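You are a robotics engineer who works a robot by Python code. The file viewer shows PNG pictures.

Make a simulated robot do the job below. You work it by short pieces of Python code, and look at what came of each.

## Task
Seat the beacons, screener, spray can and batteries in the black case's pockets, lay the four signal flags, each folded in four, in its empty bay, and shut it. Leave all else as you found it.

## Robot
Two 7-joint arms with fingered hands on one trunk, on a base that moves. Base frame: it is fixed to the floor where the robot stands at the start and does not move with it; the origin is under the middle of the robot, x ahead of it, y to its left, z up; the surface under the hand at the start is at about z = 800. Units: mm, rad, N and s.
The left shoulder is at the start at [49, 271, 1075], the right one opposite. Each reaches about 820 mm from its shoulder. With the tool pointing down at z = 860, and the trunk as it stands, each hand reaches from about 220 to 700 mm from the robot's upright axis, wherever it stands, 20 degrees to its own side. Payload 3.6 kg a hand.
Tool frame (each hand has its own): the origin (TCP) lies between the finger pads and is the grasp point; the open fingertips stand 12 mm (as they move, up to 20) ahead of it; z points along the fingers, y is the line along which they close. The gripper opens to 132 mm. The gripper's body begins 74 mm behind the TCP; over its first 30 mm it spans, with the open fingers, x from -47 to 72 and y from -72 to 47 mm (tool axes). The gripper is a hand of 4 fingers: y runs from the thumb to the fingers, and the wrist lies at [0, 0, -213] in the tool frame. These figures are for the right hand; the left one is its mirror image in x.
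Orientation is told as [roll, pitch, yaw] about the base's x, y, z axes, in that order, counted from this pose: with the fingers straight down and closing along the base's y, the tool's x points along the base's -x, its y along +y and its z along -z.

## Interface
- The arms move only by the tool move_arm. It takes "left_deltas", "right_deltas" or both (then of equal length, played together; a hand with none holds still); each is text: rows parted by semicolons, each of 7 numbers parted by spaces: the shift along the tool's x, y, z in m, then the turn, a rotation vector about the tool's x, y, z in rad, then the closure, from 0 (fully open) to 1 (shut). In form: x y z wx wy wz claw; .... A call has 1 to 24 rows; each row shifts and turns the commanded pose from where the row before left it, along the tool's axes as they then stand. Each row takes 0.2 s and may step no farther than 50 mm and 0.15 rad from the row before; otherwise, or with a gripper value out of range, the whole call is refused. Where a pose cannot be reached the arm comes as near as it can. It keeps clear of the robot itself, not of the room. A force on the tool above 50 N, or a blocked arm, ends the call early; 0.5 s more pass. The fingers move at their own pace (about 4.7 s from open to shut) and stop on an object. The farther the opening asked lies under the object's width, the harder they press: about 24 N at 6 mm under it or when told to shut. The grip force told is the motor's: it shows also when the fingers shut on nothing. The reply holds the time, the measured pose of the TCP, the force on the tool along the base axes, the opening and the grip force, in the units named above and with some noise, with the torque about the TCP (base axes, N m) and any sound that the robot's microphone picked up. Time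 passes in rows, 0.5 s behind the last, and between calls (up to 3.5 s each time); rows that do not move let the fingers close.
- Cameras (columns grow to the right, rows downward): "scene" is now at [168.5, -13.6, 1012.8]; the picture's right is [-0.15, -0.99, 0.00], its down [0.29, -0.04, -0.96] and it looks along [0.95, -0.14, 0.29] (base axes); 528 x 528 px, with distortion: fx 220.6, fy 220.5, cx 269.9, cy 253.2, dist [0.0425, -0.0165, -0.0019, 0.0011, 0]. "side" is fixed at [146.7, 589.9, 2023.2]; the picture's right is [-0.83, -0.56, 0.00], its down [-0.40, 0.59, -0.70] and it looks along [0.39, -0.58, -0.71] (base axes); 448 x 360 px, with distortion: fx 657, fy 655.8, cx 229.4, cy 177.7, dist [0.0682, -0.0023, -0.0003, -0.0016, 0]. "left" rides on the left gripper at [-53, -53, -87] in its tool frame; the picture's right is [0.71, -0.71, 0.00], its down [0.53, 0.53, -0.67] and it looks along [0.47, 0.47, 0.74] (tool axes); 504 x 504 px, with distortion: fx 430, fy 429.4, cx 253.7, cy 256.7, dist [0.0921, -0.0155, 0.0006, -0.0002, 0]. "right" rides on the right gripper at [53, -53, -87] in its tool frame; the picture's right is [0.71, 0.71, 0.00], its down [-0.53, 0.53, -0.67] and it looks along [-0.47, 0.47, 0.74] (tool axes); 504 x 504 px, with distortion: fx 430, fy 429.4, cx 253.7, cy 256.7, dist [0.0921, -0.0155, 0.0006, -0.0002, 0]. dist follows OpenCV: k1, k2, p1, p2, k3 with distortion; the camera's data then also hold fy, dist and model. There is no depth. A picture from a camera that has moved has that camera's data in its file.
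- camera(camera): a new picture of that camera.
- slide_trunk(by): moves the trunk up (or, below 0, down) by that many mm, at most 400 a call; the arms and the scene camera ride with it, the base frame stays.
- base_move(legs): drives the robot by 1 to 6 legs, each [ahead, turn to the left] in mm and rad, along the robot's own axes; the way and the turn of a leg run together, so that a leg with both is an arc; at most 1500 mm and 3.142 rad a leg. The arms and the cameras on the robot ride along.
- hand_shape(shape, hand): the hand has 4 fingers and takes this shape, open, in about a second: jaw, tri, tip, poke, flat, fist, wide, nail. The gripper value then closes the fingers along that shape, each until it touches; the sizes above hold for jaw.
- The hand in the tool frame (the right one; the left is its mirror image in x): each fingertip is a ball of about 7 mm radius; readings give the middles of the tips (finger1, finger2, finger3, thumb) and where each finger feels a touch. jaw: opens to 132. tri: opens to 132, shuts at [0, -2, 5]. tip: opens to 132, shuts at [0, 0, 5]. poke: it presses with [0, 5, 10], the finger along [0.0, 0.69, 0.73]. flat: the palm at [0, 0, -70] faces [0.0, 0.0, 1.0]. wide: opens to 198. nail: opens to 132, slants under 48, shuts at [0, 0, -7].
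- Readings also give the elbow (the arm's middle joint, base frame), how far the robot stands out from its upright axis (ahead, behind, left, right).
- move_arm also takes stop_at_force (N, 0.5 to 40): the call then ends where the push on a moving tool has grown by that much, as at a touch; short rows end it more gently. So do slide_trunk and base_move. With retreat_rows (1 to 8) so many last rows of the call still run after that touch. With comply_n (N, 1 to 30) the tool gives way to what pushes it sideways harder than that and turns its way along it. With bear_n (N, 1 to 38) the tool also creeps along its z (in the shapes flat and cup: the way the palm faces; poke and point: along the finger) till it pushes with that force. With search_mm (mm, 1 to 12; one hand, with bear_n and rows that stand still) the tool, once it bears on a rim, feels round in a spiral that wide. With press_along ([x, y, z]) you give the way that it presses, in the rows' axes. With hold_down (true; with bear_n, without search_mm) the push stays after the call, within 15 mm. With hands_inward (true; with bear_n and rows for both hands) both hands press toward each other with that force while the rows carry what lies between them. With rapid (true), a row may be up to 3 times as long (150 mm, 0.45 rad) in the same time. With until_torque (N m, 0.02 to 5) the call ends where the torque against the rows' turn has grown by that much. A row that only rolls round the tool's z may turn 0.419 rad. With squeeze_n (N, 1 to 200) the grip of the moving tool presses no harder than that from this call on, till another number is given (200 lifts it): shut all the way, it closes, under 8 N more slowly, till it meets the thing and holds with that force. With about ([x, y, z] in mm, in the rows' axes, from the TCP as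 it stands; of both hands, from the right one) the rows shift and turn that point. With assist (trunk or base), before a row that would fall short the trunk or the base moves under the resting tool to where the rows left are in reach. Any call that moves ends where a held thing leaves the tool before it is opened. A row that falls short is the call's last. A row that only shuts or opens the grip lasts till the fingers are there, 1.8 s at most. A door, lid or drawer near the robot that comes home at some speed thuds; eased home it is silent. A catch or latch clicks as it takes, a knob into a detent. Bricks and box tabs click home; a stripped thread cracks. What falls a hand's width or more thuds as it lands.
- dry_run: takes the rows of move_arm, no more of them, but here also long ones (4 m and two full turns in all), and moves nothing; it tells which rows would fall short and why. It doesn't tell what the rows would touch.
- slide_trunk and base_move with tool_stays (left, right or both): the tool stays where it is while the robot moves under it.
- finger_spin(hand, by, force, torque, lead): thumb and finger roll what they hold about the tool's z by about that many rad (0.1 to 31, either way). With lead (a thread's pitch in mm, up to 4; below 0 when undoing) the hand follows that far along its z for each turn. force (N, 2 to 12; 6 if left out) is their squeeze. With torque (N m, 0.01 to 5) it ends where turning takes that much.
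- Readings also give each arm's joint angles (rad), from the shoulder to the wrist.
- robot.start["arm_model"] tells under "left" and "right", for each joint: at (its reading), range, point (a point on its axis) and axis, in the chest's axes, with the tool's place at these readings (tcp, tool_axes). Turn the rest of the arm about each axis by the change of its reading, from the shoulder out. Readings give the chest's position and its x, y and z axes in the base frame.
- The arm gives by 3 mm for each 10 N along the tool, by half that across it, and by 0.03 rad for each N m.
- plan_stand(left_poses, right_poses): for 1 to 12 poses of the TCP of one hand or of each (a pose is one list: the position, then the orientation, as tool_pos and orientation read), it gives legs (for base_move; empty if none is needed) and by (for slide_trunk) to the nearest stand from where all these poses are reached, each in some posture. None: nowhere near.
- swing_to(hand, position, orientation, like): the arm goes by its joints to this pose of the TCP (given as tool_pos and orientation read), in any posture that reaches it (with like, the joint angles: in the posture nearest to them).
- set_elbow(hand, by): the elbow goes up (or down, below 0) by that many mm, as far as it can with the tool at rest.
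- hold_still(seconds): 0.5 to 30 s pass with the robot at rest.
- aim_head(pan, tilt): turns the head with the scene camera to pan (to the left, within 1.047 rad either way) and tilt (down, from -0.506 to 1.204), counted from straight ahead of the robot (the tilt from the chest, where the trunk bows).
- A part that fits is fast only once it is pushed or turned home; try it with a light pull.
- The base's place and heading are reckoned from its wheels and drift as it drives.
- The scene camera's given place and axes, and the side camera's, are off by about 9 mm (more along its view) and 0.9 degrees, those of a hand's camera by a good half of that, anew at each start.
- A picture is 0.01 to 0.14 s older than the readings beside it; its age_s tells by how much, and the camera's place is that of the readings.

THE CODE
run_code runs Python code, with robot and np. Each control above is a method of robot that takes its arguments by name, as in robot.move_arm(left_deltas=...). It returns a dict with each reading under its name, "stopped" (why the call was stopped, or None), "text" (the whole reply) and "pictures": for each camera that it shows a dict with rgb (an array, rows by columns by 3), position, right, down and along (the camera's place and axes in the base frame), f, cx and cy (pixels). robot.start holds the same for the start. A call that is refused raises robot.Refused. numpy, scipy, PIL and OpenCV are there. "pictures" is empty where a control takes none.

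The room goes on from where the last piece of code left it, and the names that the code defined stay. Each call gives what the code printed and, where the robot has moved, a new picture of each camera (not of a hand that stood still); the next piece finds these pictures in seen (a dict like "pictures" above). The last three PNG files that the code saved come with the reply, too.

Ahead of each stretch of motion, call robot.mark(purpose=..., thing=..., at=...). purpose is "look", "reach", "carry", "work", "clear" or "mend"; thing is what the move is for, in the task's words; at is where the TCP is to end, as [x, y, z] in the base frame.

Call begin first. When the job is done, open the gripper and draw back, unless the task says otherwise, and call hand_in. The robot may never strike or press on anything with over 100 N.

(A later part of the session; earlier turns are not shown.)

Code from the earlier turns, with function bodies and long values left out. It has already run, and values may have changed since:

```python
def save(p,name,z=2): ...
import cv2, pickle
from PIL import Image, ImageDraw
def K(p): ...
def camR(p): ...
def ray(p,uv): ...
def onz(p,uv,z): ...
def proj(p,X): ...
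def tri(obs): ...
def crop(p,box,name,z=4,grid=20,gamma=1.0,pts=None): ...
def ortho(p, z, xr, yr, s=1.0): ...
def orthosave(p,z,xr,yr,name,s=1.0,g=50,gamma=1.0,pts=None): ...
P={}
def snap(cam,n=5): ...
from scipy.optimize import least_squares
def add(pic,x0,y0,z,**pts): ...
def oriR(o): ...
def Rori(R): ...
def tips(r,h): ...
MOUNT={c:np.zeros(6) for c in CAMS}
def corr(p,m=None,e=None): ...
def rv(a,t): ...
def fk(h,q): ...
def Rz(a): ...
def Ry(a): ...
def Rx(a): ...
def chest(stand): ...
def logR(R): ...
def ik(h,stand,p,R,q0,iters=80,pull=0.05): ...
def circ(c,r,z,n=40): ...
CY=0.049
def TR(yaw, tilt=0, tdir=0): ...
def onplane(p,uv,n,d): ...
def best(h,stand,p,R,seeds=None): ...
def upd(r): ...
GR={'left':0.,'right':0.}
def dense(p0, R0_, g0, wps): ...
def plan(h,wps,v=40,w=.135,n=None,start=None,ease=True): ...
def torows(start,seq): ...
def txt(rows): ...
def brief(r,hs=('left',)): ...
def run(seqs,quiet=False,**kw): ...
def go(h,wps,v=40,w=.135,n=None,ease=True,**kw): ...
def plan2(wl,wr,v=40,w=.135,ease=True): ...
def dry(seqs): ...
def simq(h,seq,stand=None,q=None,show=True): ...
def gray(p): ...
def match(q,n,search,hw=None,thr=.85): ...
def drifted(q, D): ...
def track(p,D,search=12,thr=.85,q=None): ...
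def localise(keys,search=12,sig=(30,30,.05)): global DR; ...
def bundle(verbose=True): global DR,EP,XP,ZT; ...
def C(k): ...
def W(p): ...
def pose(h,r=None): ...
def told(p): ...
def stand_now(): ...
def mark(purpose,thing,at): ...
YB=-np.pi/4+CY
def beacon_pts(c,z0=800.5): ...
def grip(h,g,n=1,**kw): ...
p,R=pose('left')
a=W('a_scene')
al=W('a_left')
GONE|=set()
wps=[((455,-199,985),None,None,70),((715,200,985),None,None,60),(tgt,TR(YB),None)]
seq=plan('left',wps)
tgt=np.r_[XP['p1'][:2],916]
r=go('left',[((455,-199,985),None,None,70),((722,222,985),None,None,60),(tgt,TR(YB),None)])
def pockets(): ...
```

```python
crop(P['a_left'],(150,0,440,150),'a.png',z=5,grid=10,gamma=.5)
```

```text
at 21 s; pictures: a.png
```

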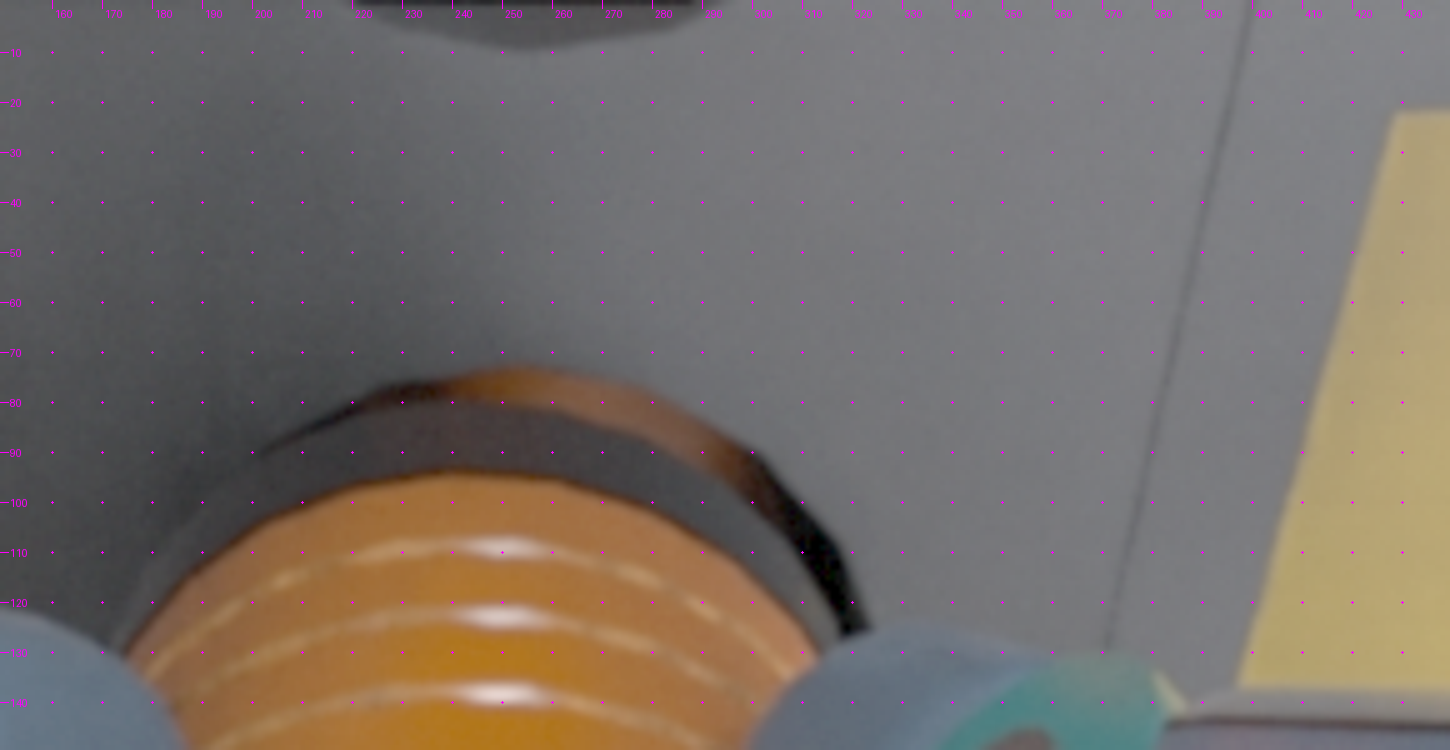

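```python
def fitc(q,uv,z,r=None):
    X=onz(q,uv,z)[:,:2]
    c0=pose('left')[0][:2]
    if r is None:
        s=least_squares(lambda v:np.linalg.norm(X-v[:2],axis=1)-v[2],np.r_[c0,25]);return s.x,np.abs(s.fun).max()
    s=least_squares(lambda v:np.linalg.norm(X-v,axis=1)-r,c0);return s.x,np.abs(s.fun).max()
al=W('a_left');p,R=pose('left')
rim=[(254,72.7),(279,77.5),(301,90),(316.5,108),(228,76.5),(323.5,125),(205,88.5)]
foot=[(222,81),(242,79.5),(262,82),(281,88),(297,100),(310,116),(317,127),(202,90),(186,105),(175,122)]
print(p,fitc(al,rim,865.6),fitc(al,rim,865.6,26.4),fitc(al,foot,p[2]-42.5),fitc(al,foot,p[2]-42.5,24.8))
print(onz(al,(254,9),865.6))
```

```text
[734.057 241.813 915.2  ] (array([729.34 , 242.51 ,  25.839]), np.float64(0.017072599684983203)) (array([729.508, 243.15 ]), np.float64(0.16202084659535032)) (array([731.894, 241.58 ,  25.415]), np.float64(0.31845505847812206)) (array([731.887, 240.826]), np.float64(0.5928404228102515))
[731.068 199.623 865.6  ]
at 21 s; pictures: none, as the robot has not moved
```

```python
p,R=pose('left');t=p+[-2.5,1.8,0]
r=go('left',[(t+[0,0,-3],None,None,0),((t[0],t[1],893),None,None)],v=5,stop_at_force=4)
print(pose('left')[0],r['left_fingertips'])
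P['a_left']=snap('left',3);P['a_scene']=snap('scene',3)
crop(P['a_left'],(0,0,504,504),'a.png',z=2,gamma=.5)
crop(P['a_scene'],(110,100,280,240),'b.png',z=7,gamma=.6)
```

```text
left pos [734.8, 230.7, 892.5] ori [0.004, 0.002, -0.75] F [0.0, 0.0, -1.0] w 46.5 gf 14.3 q [1.058, 1.576, -2.025, 1.307, -0.96, 0.675, -1.845]
   left_touch : [[-24.2, 0.2, 4.1], [-0.5, 24.2, 4.4], [23.6, 0.2, 5.2], [0.1, -23.4, 3.8]]
   left joints allow a turn about the tool's z of : [1.222, -5.061]
[731.328 243.365 892.5  ] [[-27.9, 0.4, 4.0], [-0.5, 27.4, 4.2], [28.1, -0.6, 4.9], [0.2, -28.1, 3.9]]
at 23 s; pictures: scene, left, side, a.png, b.png
```

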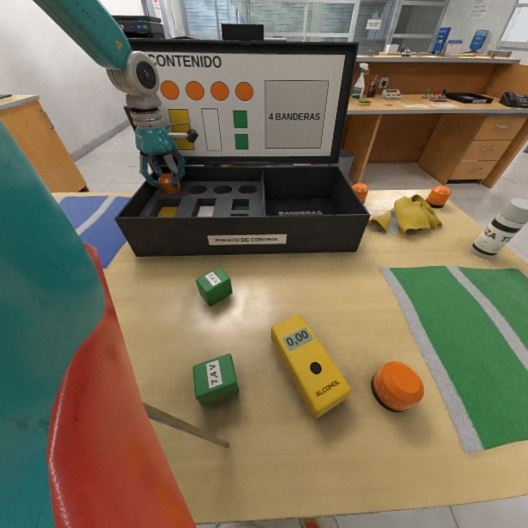

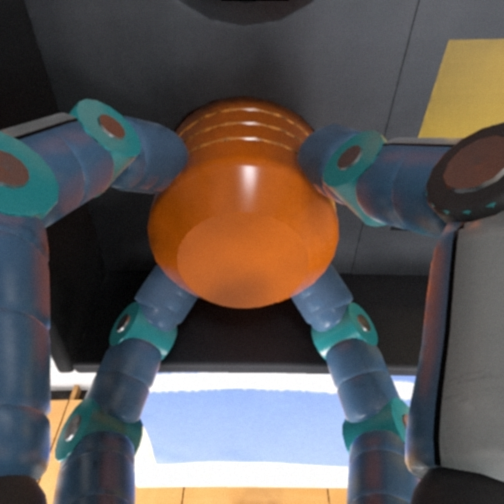

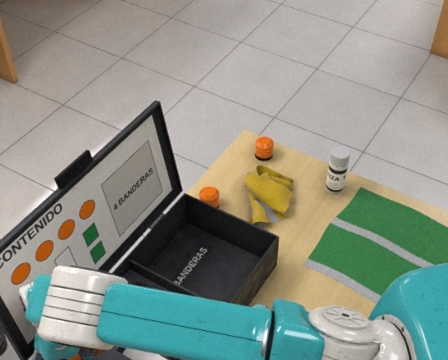

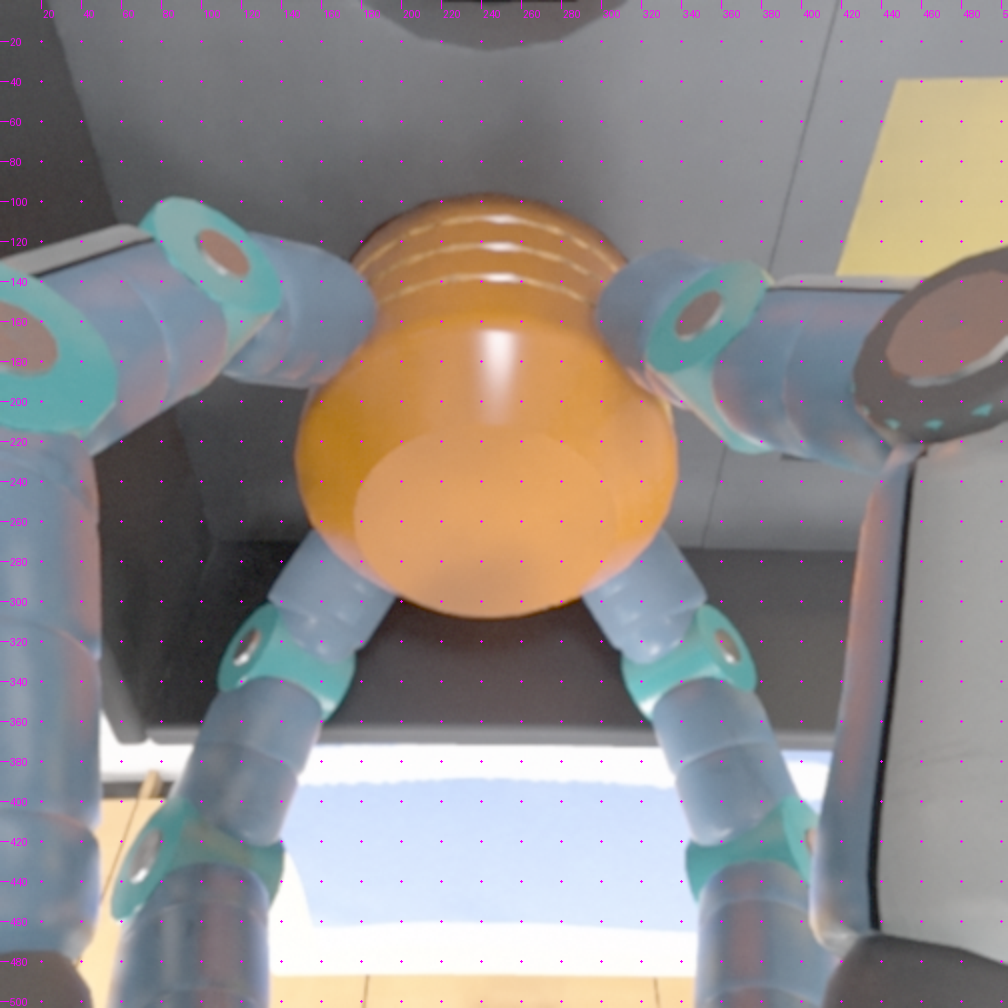

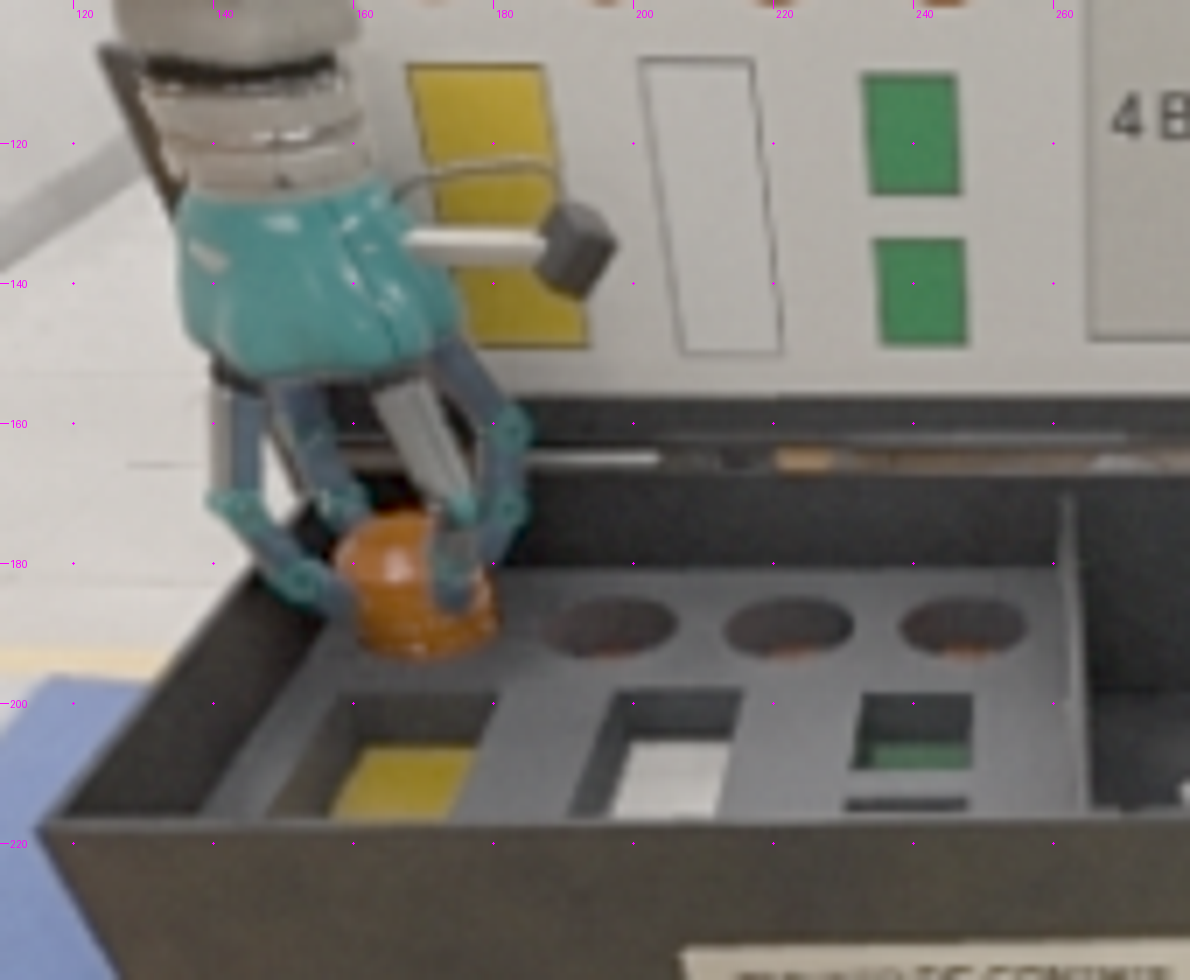

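```python
p,R=pose('left')
r=go('left',[((p[0],p[1],879),None,None)],v=3,ease=False,stop_at_force=2.5)
print(pose('left')[0],r['left_fingertips'])
```

```text
STOPPED: stopped in row 4 (left hand): the force on the tool changed by as much as was asked; the commanded pose now lies on the row's line, as far along as the tool got
left pos [734.5, 230.2, 886.7] ori [0.005, 0.002, -0.752] F [-0.1, -1.0, -0.7] w 46.5 gf 14.6 q [1.04, 1.562, -2.019, 1.297, -0.953, 0.665, -1.85]
   left_touch : [[-24.1, -0.5, 4.1], [-0.1, 24.3, 4.6], [23.6, 0.4, 3.7], [-0.1, -24.4, 3.8]]
   left joints allow a turn about the tool's z of : [1.222, -5.061]
   stopped in row 4 (left hand) : the force on the tool changed by as much as was asked; the commanded pose now lies on the row's line, as far along as the tool got
  off target left [-0.3 -0.5  7.7]
[731.037 242.86  886.7  ] [[-27.9, 0.4, 4.0], [-0.5, 27.4, 4.2], [27.8, 0.5, 4.7], [0.2, -28.1, 3.9]]
at 24 s; pictures: scene, left, side
```

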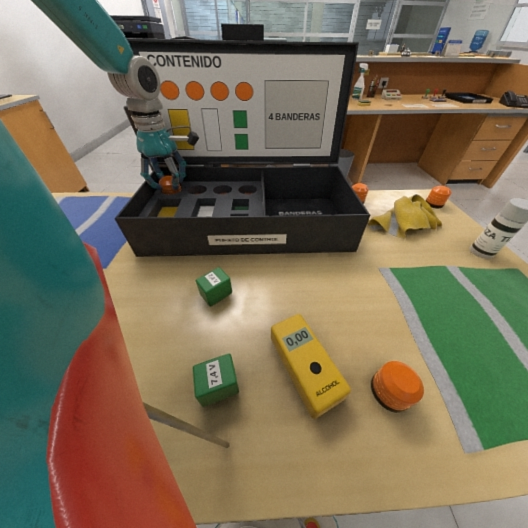

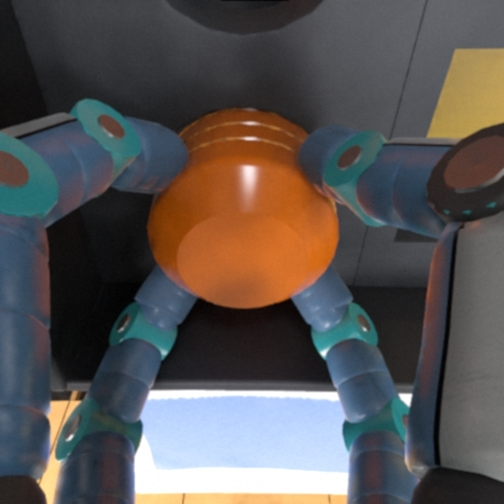

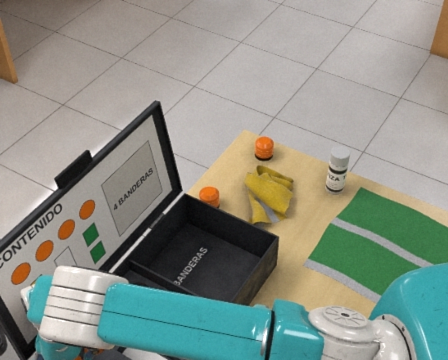

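```python
def release(h,g,lift=(1.5,3,5),**kw):
    p,R=pose(h);seq=[];z=0
    for d in lift:
        z+=d;seq.append((p+[0,0,z],R,g))
    return seq
def chain(h,seq0,wps,**kw):
    g=GR[h];GR[h]=seq0[-1][2];s=plan(h,wps,start=seq0[-1][:2],**kw);GR[h]=g;return seq0+s
p,R=pose('left')
s0_=release('left',0.585)
seq=chain('left',s0_,[((p[0],p[1],935),None,0.585,15),((p[0]-30,p[1]-30,965),None,0.55,40),((300,-170,965),None,0.33,50),((271,-198,890),TR(YB),0.3)])
d=dry({'left':seq})
if 'every row' in d['text']:
    mark('clear','beacon',(p[0],p[1],935))
    run({'left':seq[:6]},quiet=True)
    mark('reach','beacon',(271,-198,890))
    r=run({'left':seq[6:]})
    P['a_left']=snap('left',3);P['a_scene']=snap('scene',3)
    crop(P['a_left'],(0,0,504,504),'a.png',z=2,pts=proj(W('a_left'),beacon_pts((271,-198))))
    crop(P['a_scene'],(110,100,280,240),'b.png',z=7,gamma=.6,pts=proj(W('a_scene'),beacon_pts(XP['p1'],840.5)))
```

```text
dry: every row is in reach
left fingertips at the last pose, as now bent (base frame): [[288.0, -221.0, 889.0], [286.0, -182.0, 889.0], [248.0, -183.0, 889.0], [248.0, -222.0, 889.0]]
left pos [265.5, -201.4, 893.1] ori [-0.002, 0.002, -0.752] F [0.1, -0.1, -0.1] w 92.0 gf 0.1 q [1.4, 0.377, -1.777, 1.792, -1.852, 1.103, 0.312]
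   left joints allow a turn about the tool's z of : [3.316, -3.491]
  off target left [-1.2  1.   3.1]
at 30 s; pictures: scene, left, side, a.png, b.png
```

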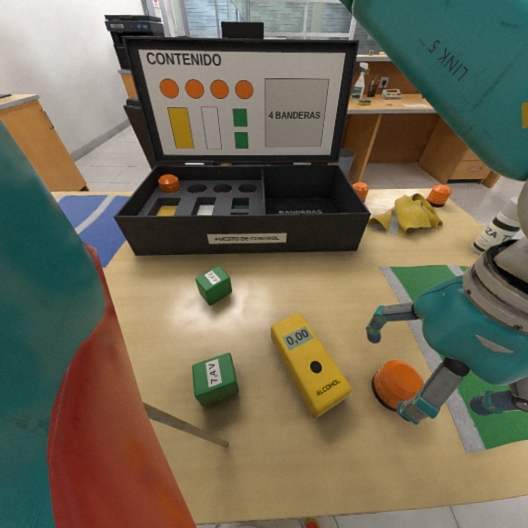

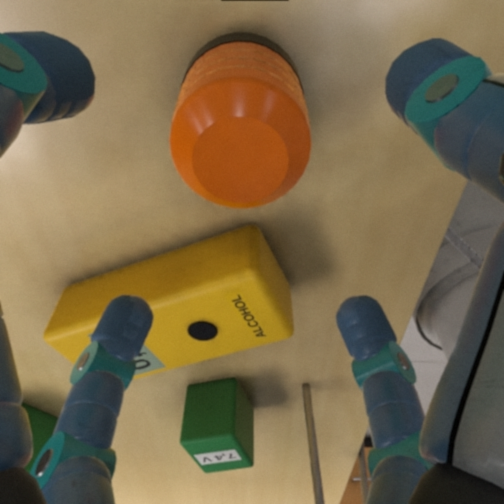

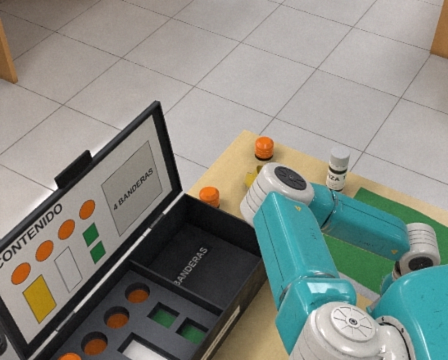

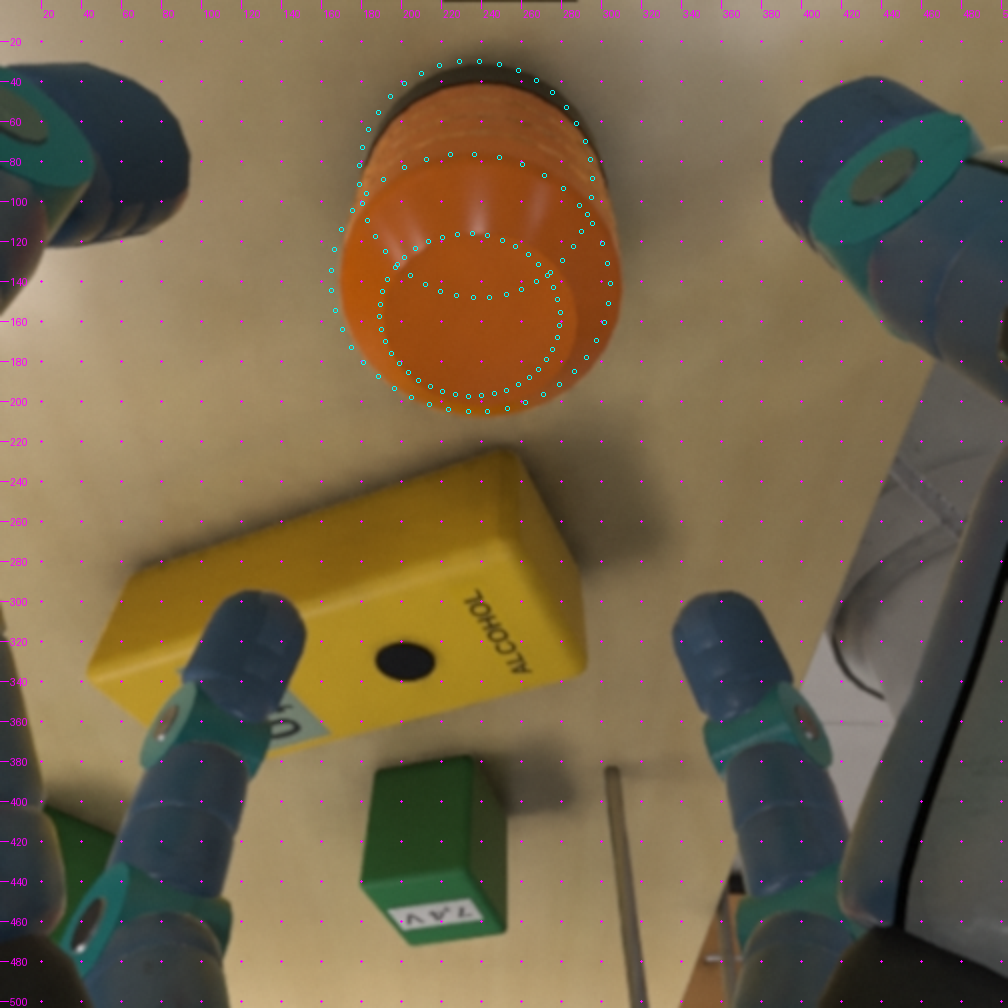

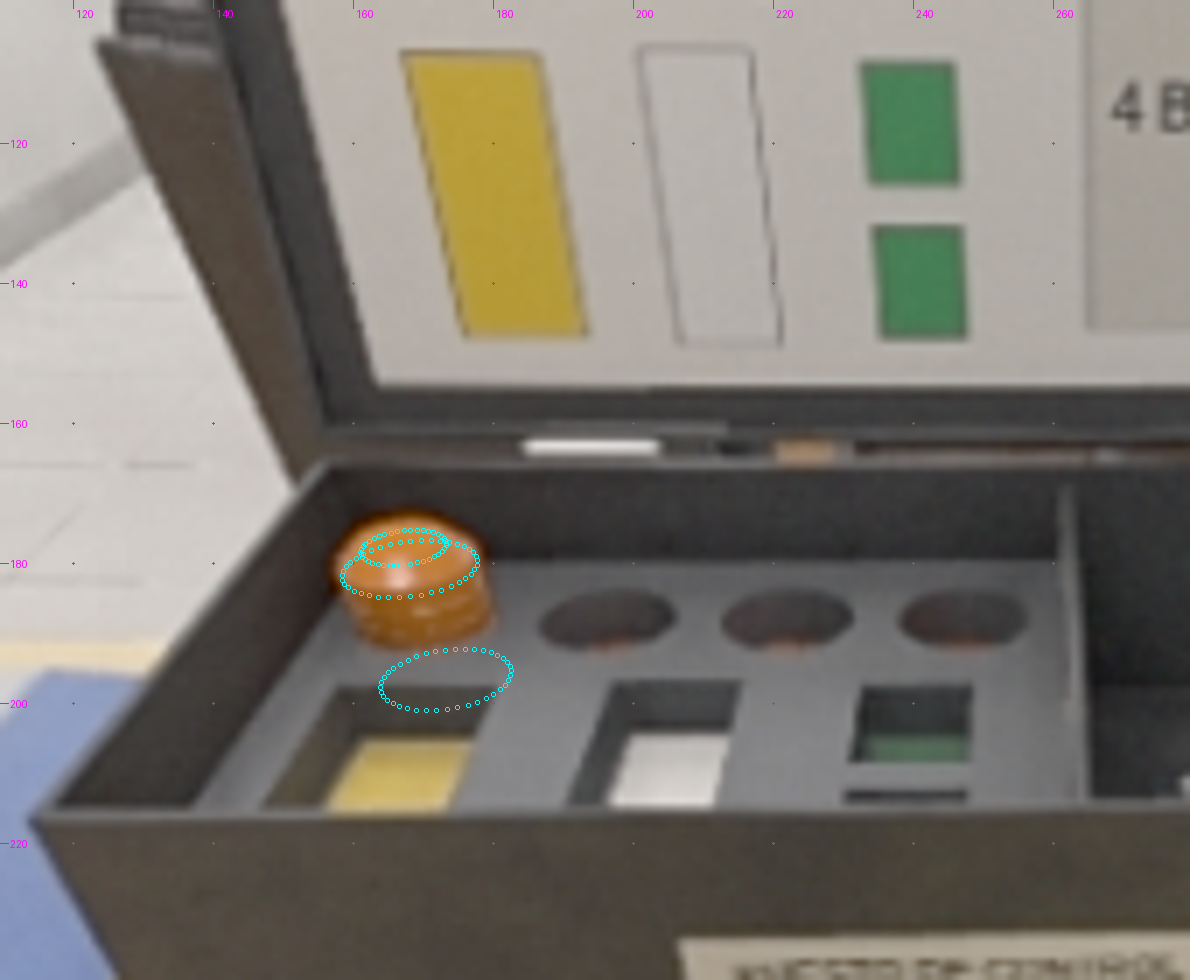

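```python
MOUNT['left'][0]-=2.1
def lowgrip(h,thing,p,R,g0,g1,sq,v=20):
    mark('reach',thing,p)
    seq=plan(h,[(p,R,g0)],v=v)
    run({h:seq},quiet=True)
    return grip(h,g1,2,squeeze_n=sq)
r=lowgrip('left','beacon',(271.3,-197.3,844),TR(YB),0.45,0.75,14)
gz=pose('left')[0][2]-800.5;print('grip height',gz)
if 44<r['left_grip_width']<50:
    tgt=np.r_[XP['p2'][:2]+[-3,2],873+gz]
    mark('carry','beacon',tgt-[0,0,28])
    r=go('left',[((271,-197,975),None,None,70),((715,160,980),None,None,60),(tgt,TR(YB),None)])
    P['a_left']=snap('left',3);P['a_scene']=snap('scene',3)
    p=pose('left')[0];print(p)
    crop(P['a_left'],(110,0,400,150),'a.png',z=5,grid=10,gamma=.5,pts=proj(W('a_left'),np.r_[circ(p,26,865),circ(p,25.1,p[2]-gz)]))
```

```text
left pos [267.9, -202.1, 844.1] ori [-0.009, -0.002, -0.759] F [0.0, -0.3, -0.1] w 46.5 gf 14.0 q [1.311, 0.326, -1.831, 1.681, -1.927, 1.04, 0.276]
   left_mean force : [0.09, -0.26, 0.0]
   left_touch : [[-24.2, -0.4, 3.8], [0.2, 23.9, 4.4], [23.8, 0.2, 5.0], [0.2, -24.1, 3.4]]
   right_mean force : [-0.05, -0.06, -0.05]
   left joints allow a turn about the tool's z of : [3.316, -3.491]
tips [[-28.1, 0.0, 3.9], [0.1, 27.5, 3.9], [28.1, 0.4, 3.5], [-0.7, -28.4, 4.2]]
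grip height 43.60000000000002
left pos [736.4, 161.0, 920.0] ori [0.009, -0.002, -0.757] F [-0.1, -0.1, -1.0] w 46.5 gf 14.0 q [1.143, 1.55, -1.927, 1.382, -1.161, 0.789, -1.597]
   left_touch : [[-24.1, 1.0, 3.7], [0.0, 22.6, 4.0], [23.9, -0.6, 5.2], [0.0, -23.9, 4.5]]
   left joints allow a turn about the tool's z of : [1.396, -4.712]
  off target left [-1.2  0.   3.4]
[734.172 173.705 920.   ]
at 37 s; pictures: scene, left, side, a.png
```

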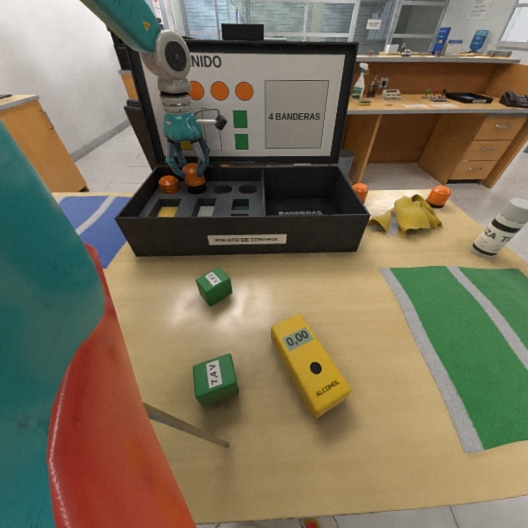

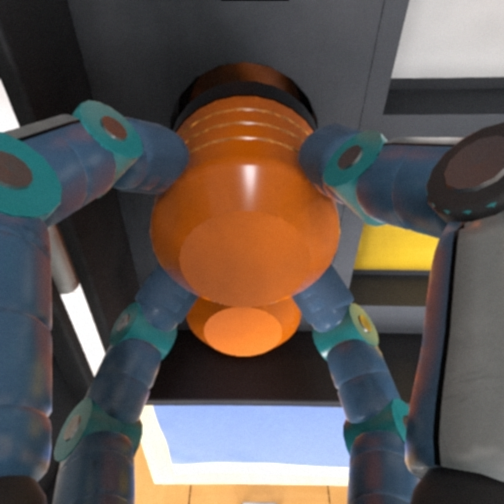

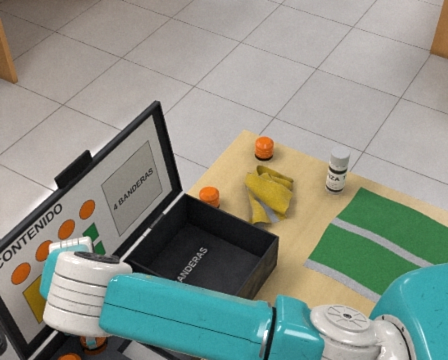

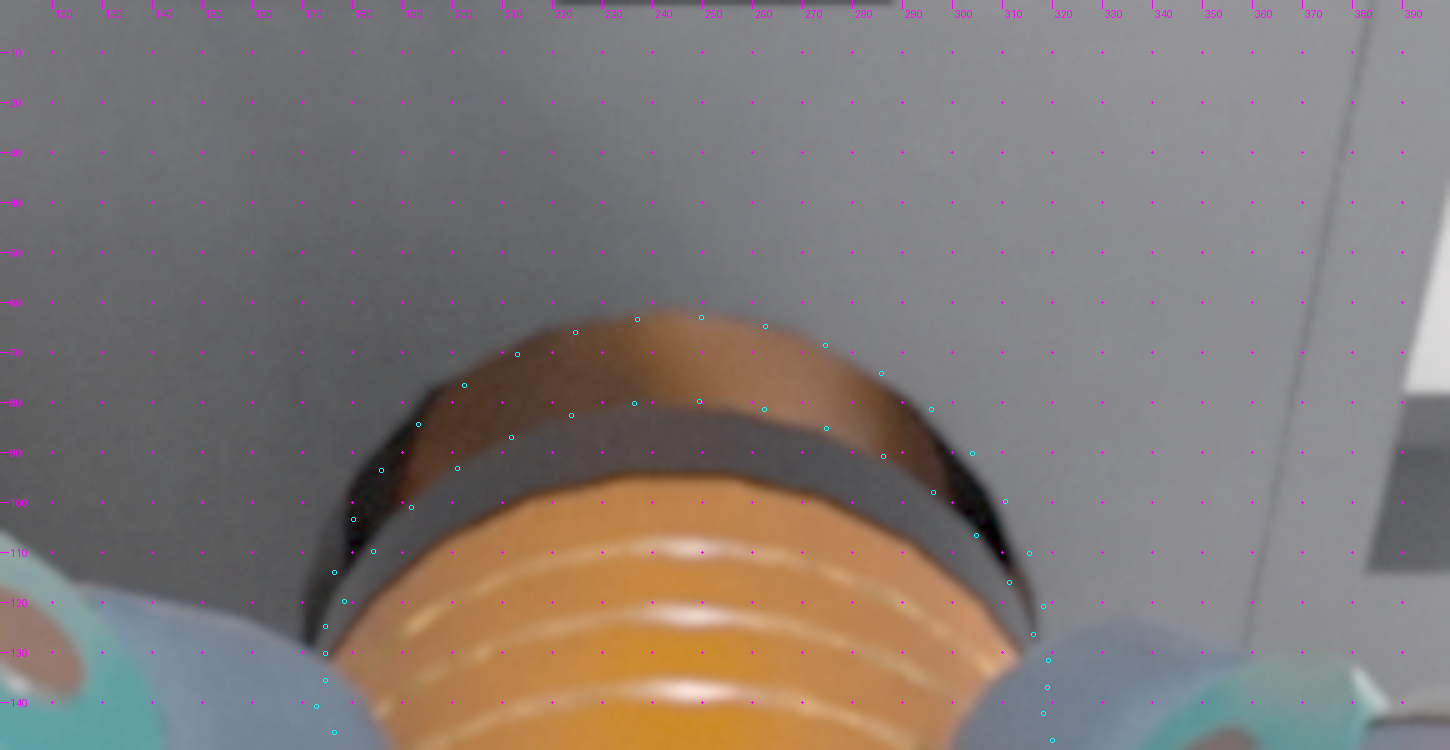

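```python
p,R=pose('left');t=p+[0.9,-0.6,0]
r=go('left',[(t+[0,0,-5],None,None,0),((t[0],t[1],880),None,None)],v=5,stop_at_force=3)
print(pose('left')[0],pose('left')[0][2]-gz)
```

```text
STOPPED: stopped in row 10 (left hand): the force on the tool changed by as much as was asked; the commanded pose now lies on the row's line, as far along as the tool got
left pos [737.2, 160.2, 887.1] ori [0.01, 0.0, -0.757] F [0.0, 0.2, -1.1] w 46.5 gf 14.0 q [1.063, 1.475, -1.913, 1.306, -1.127, 0.737, -1.627]
   left_touch : [[-24.1, 0.2, 3.9], [-0.1, 23.3, 3.9], [24.5, -0.2, 4.4], [-0.2, -23.9, 4.5]]
   left joints allow a turn about the tool's z of : [1.396, -4.887]
   stopped in row 10 (left hand) : the force on the tool changed by as much as was asked; the commanded pose now lies on the row's line, as far along as the tool got
  off target left [-0.1 -0.2  7.1]
[734.986 172.919 887.1  ] 843.5
at 39 s; pictures: scene, left, side
```

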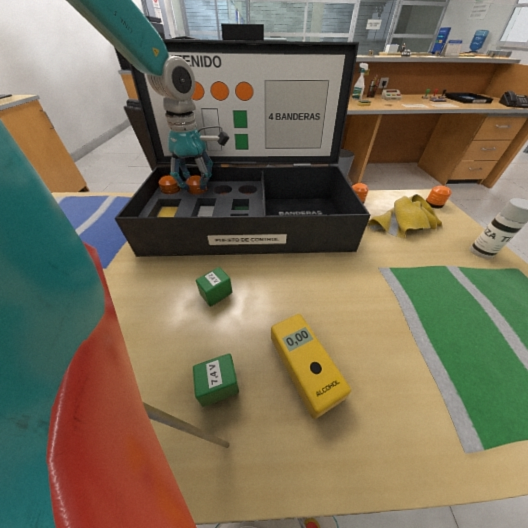

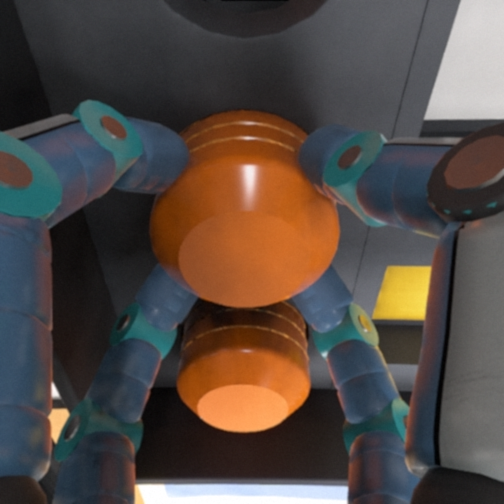

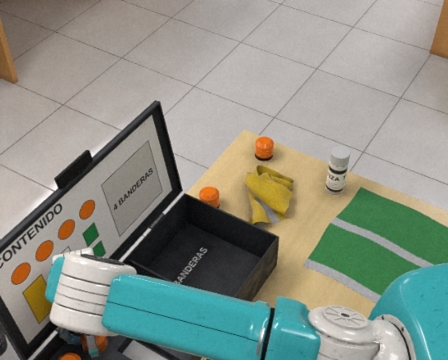

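```python
def leave(h,thing,g,wps,nxt,lift=(0,2,5),zc=935):
    p,R=pose(h)
    seq=chain(h,release(h,g,lift),[((p[0],p[1],zc),None,g,15)]+wps)
    d=dry({h:seq})
    if 'every row' not in d['text']: return None
    k=next(i for i,s in enumerate(seq) if s[0][2]>zc-12)+1
    mark('clear',thing,seq[k-1][0]);r=run({h:seq[:k]},quiet=True)
    if r['stopped']: return r
    mark('reach',nxt,seq[-1][0]);return run({h:seq[k:]})
sa=np.arctan2(*(( XP['dFL']+XP['dFR']+XP['dNL']+XP['dNR'])/4-XP['btn'])[1::-1]);print(np.degrees(sa),XP['btn'])
sc0=XP['btn']+np.array([np.cos(sa),np.sin(sa),0])*19.5;print(sc0)
def box_pts(c,a,L,Wd,z,n=12):
    u=np.array([np.cos(a),np.sin(a)]);v=np.array([-u[1],u[0]]);cs=[np.array(c[:2])+sx*u*L/2+sy*v*Wd/2 for sx,sy in[(1,1),(1,-1),(-1,-1),(-1,1),(1,1)]]
    return np.array([np.r_[cs[i]+(cs[i+1]-cs[i])*t,z] for i in range(4) for t in np.linspace(0,1,n,endpoint=False)])
p,R=pose('left')
r=leave('left','beacon',0.56,[((p[0]-40,p[1]-25,960),None,0.52,40),((340,-65,955),TR(sa-np.pi/4),0.17,50),((sc0[0],sc0[1],880),None,0.15)],'screener')
P['a_left']=snap('left',3);P['a_scene']=snap('scene',3)
crop(P['a_left'],(0,0,504,504),'a.png',z=2,pts=proj(W('a_left'),np.r_[box_pts(sc0,sa,124,54,840.4),box_pts(sc0,sa,124,54,801)]))
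# rectified card
u=(XP['cBR']-XP['cBL']);u/=np.linalg.norm(u);v=(XP['cTL']-XP['cBL']);v-=u*(u@v);v/=np.linalg.norm(v)
S_,T_=np.meshgrid(np.arange(0,300,1/4),np.arange(215,0,-1/4));Y=XP['cBL']+S_[...,None]*u+T_[...,None]*v
m=proj(C('h2_right'),Y.reshape(-1,3)).reshape(S_.shape+(2,)).astype(np.float32)
m2=proj(C('t1_scene'),Y.reshape(-1,3)).reshape(S_.shape+(2,)).astype(np.float32)
Image.fromarray(cv2.remap(P['t1_scene']['rgb'],m2[...,0],m2[...,1],cv2.INTER_CUBIC)).save('b.png')
```

```text
26.53864543170164 [287.127 -90.934 840.912]
[304.572 -82.221 840.912]
dry: every row is in reach
left fingertips at the last pose, as now bent (base frame): [[330.0, -98.0, 878.0], [313.0, -63.0, 878.0], [277.0, -79.0, 878.0], [294.0, -115.0, 878.0]]
left pos [303.3, -89.5, 882.9] ori [-0.002, 0.002, -0.34] F [0.0, -0.3, -0.2] w 110.2 gf 0.1 q [1.216, 0.668, -1.808, 2.159, -2.147, 1.178, 0.833]
   left joints allow a turn about the tool's z of : [3.84, -2.967]
  off target left [ 1.  -2.3  2.9]
at 45 s; pictures: scene, left, side, a.png, b.png
```

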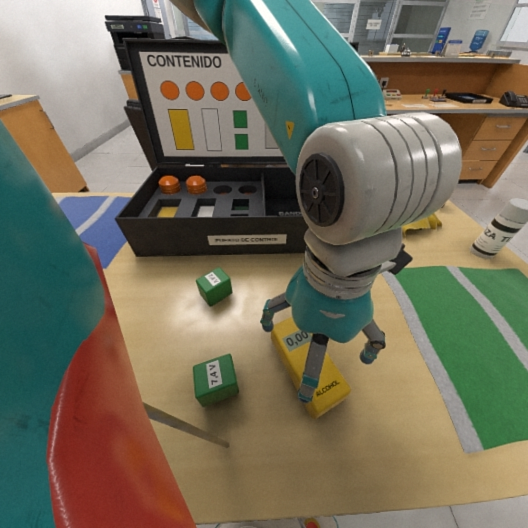

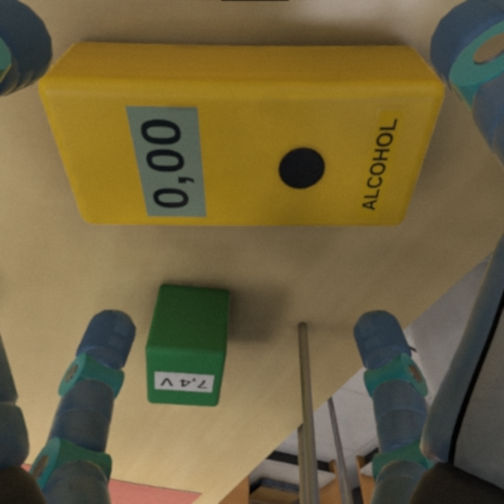

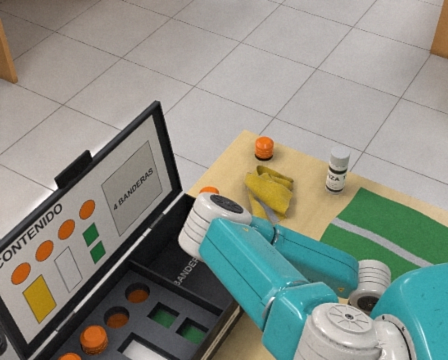

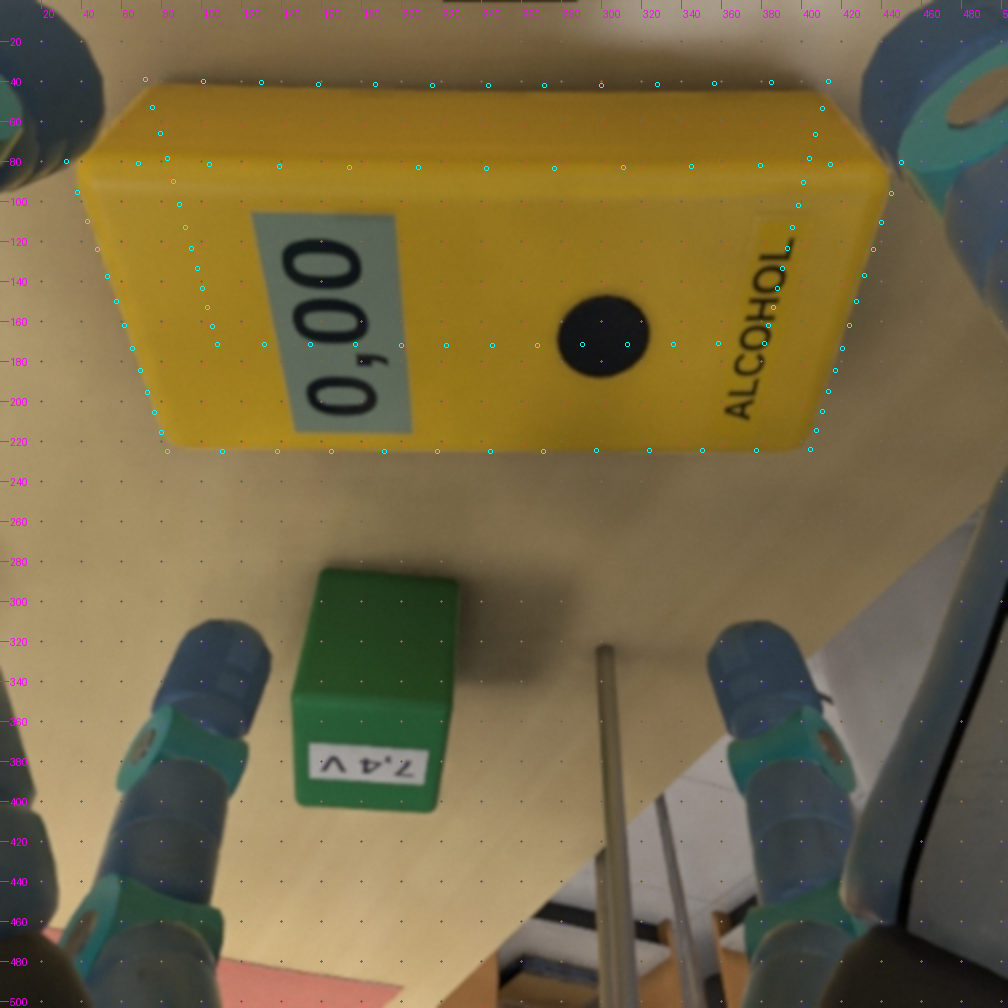

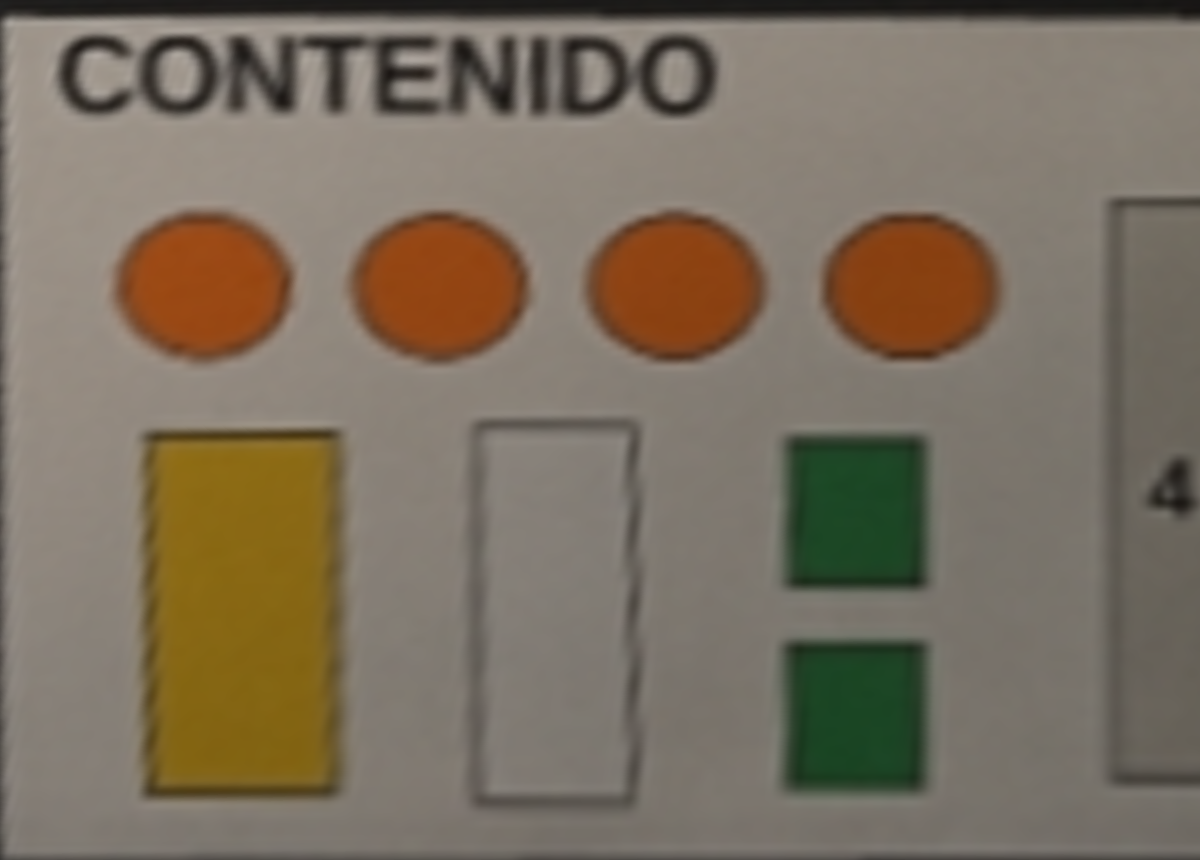

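```python
r=lowgrip('left','screener',(304.3,-81.6,836),TR(sa-np.pi/4+0.004),0.25,0.7,16)
gz=pose('left')[0][2]-800.5;print('grip height',gz,pose('left')[0])
P['a_left']=snap('left',3);P['sg_left']=P['a_left'];p,R=pose('left');SG=(p,R)
crop(P['a_left'],(0,0,504,504),'a.png',z=2,pts=proj(W('a_left'),np.r_[box_pts(p,Rori(R)[2]+np.pi/4,122,53.5,840.4),box_pts(p,Rori(R)[2]+np.pi/4,122,53.5,801)]))
```

```text
left pos [301.5, -86.9, 836.1] ori [-0.002, 0.001, -0.332] F [-0.2, 0.2, 0.0] w 76.6 gf 16.1 q [1.121, 0.62, -1.847, 2.046, -2.236, 1.133, 0.817]
   left_mean force : [-0.07, 0.02, -0.03]
   left_touch : [[-43.1, 2.6, 4.7], [-3.7, 42.2, 5.2], [41.5, -3.1, 4.8], [3.2, -42.0, 5.0]]
   right_mean force : [-0.08, -0.03, 0.03]
   left joints allow a turn about the tool's z of : [4.712, -3.142]
tips [[-44.6, -0.6, 5.2], [0.1, 45.3, 5.1], [44.2, -0.4, 4.2], [-0.1, -45.1, 5.0]]
grip height 35.60000000000002 [303.764 -81.915 836.1  ]
at 47 s; pictures: scene, left, side, a.png
```

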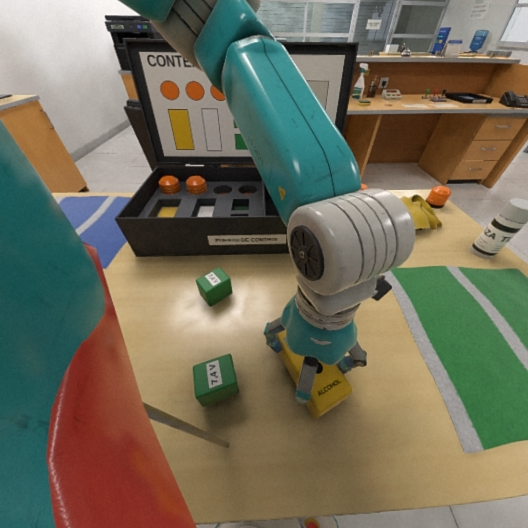

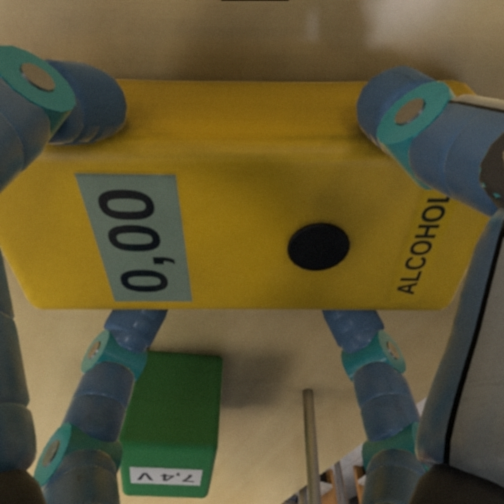

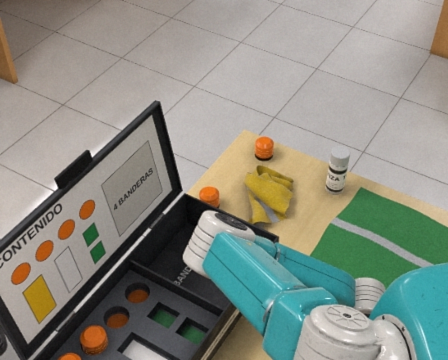

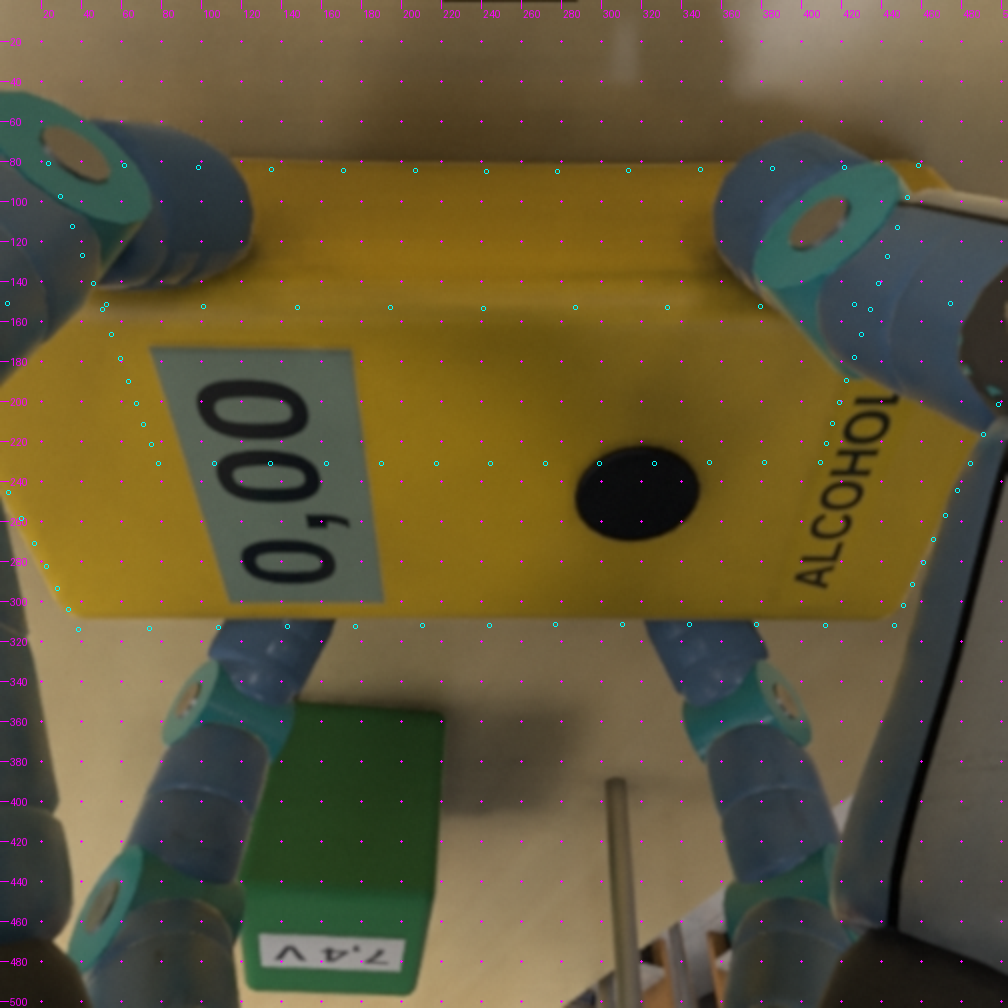

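```python
SP=np.array([621.6,226.,865.6])+[-2.5,1.5,0]
tgt=np.r_[SP[:2],873+gz]
wps=[((304,-82,960),None,None,70),((SP[0],SP[1],975),TR(YB),None,40),(tgt,TR(YB),None)]
seq=plan('left',wps);d=dry({'left':seq})
if 'every row' in d['text']:
    mark('carry','screener',tgt-[0,0,29])
    r=run({'left':seq})
    P['a_left']=snap('left',3);P['a_scene']=snap('scene',3)
    p,R=pose('left');print(p,Rori(R))
    crop(P['a_left'],(0,0,504,330),'a.png',z=3,grid=20,gamma=.6,pts=proj(W('a_left'),np.r_[box_pts(p,CY,125.5,57,865.2),box_pts(p,CY,122,53.5,p[2]-gz)]))
    crop(P['a_scene'],(110,120,280,260),'b.png',z=7,gamma=.6)
```

```text
dry: every row is in reach
left fingertips at the last pose, as now bent (base frame): [[655.0, 186.0, 903.0], [653.0, 250.0, 903.0], [590.0, 248.0, 903.0], [592.0, 184.0, 903.0]]
left pos [622.1, 217.1, 908.0] ori [0.002, 0.0, -0.751] F [-0.1, -0.4, -2.0] w 75.9 gf 15.7 q [1.218, 1.796, -2.168, 1.873, -1.534, 0.572, -1.248]
   left_touch : [[-42.5, 3.2, 5.2], [-2.4, 42.0, 4.6], [42.4, -3.1, 4.6], [2.6, -41.6, 4.3]]
   left joints allow a turn about the tool's z of : [1.745, -4.189]
[618.889 227.757 908.   ] [ 0.002  0.    -0.733]
at 51 s; pictures: scene, left, side, a.png, b.png
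```

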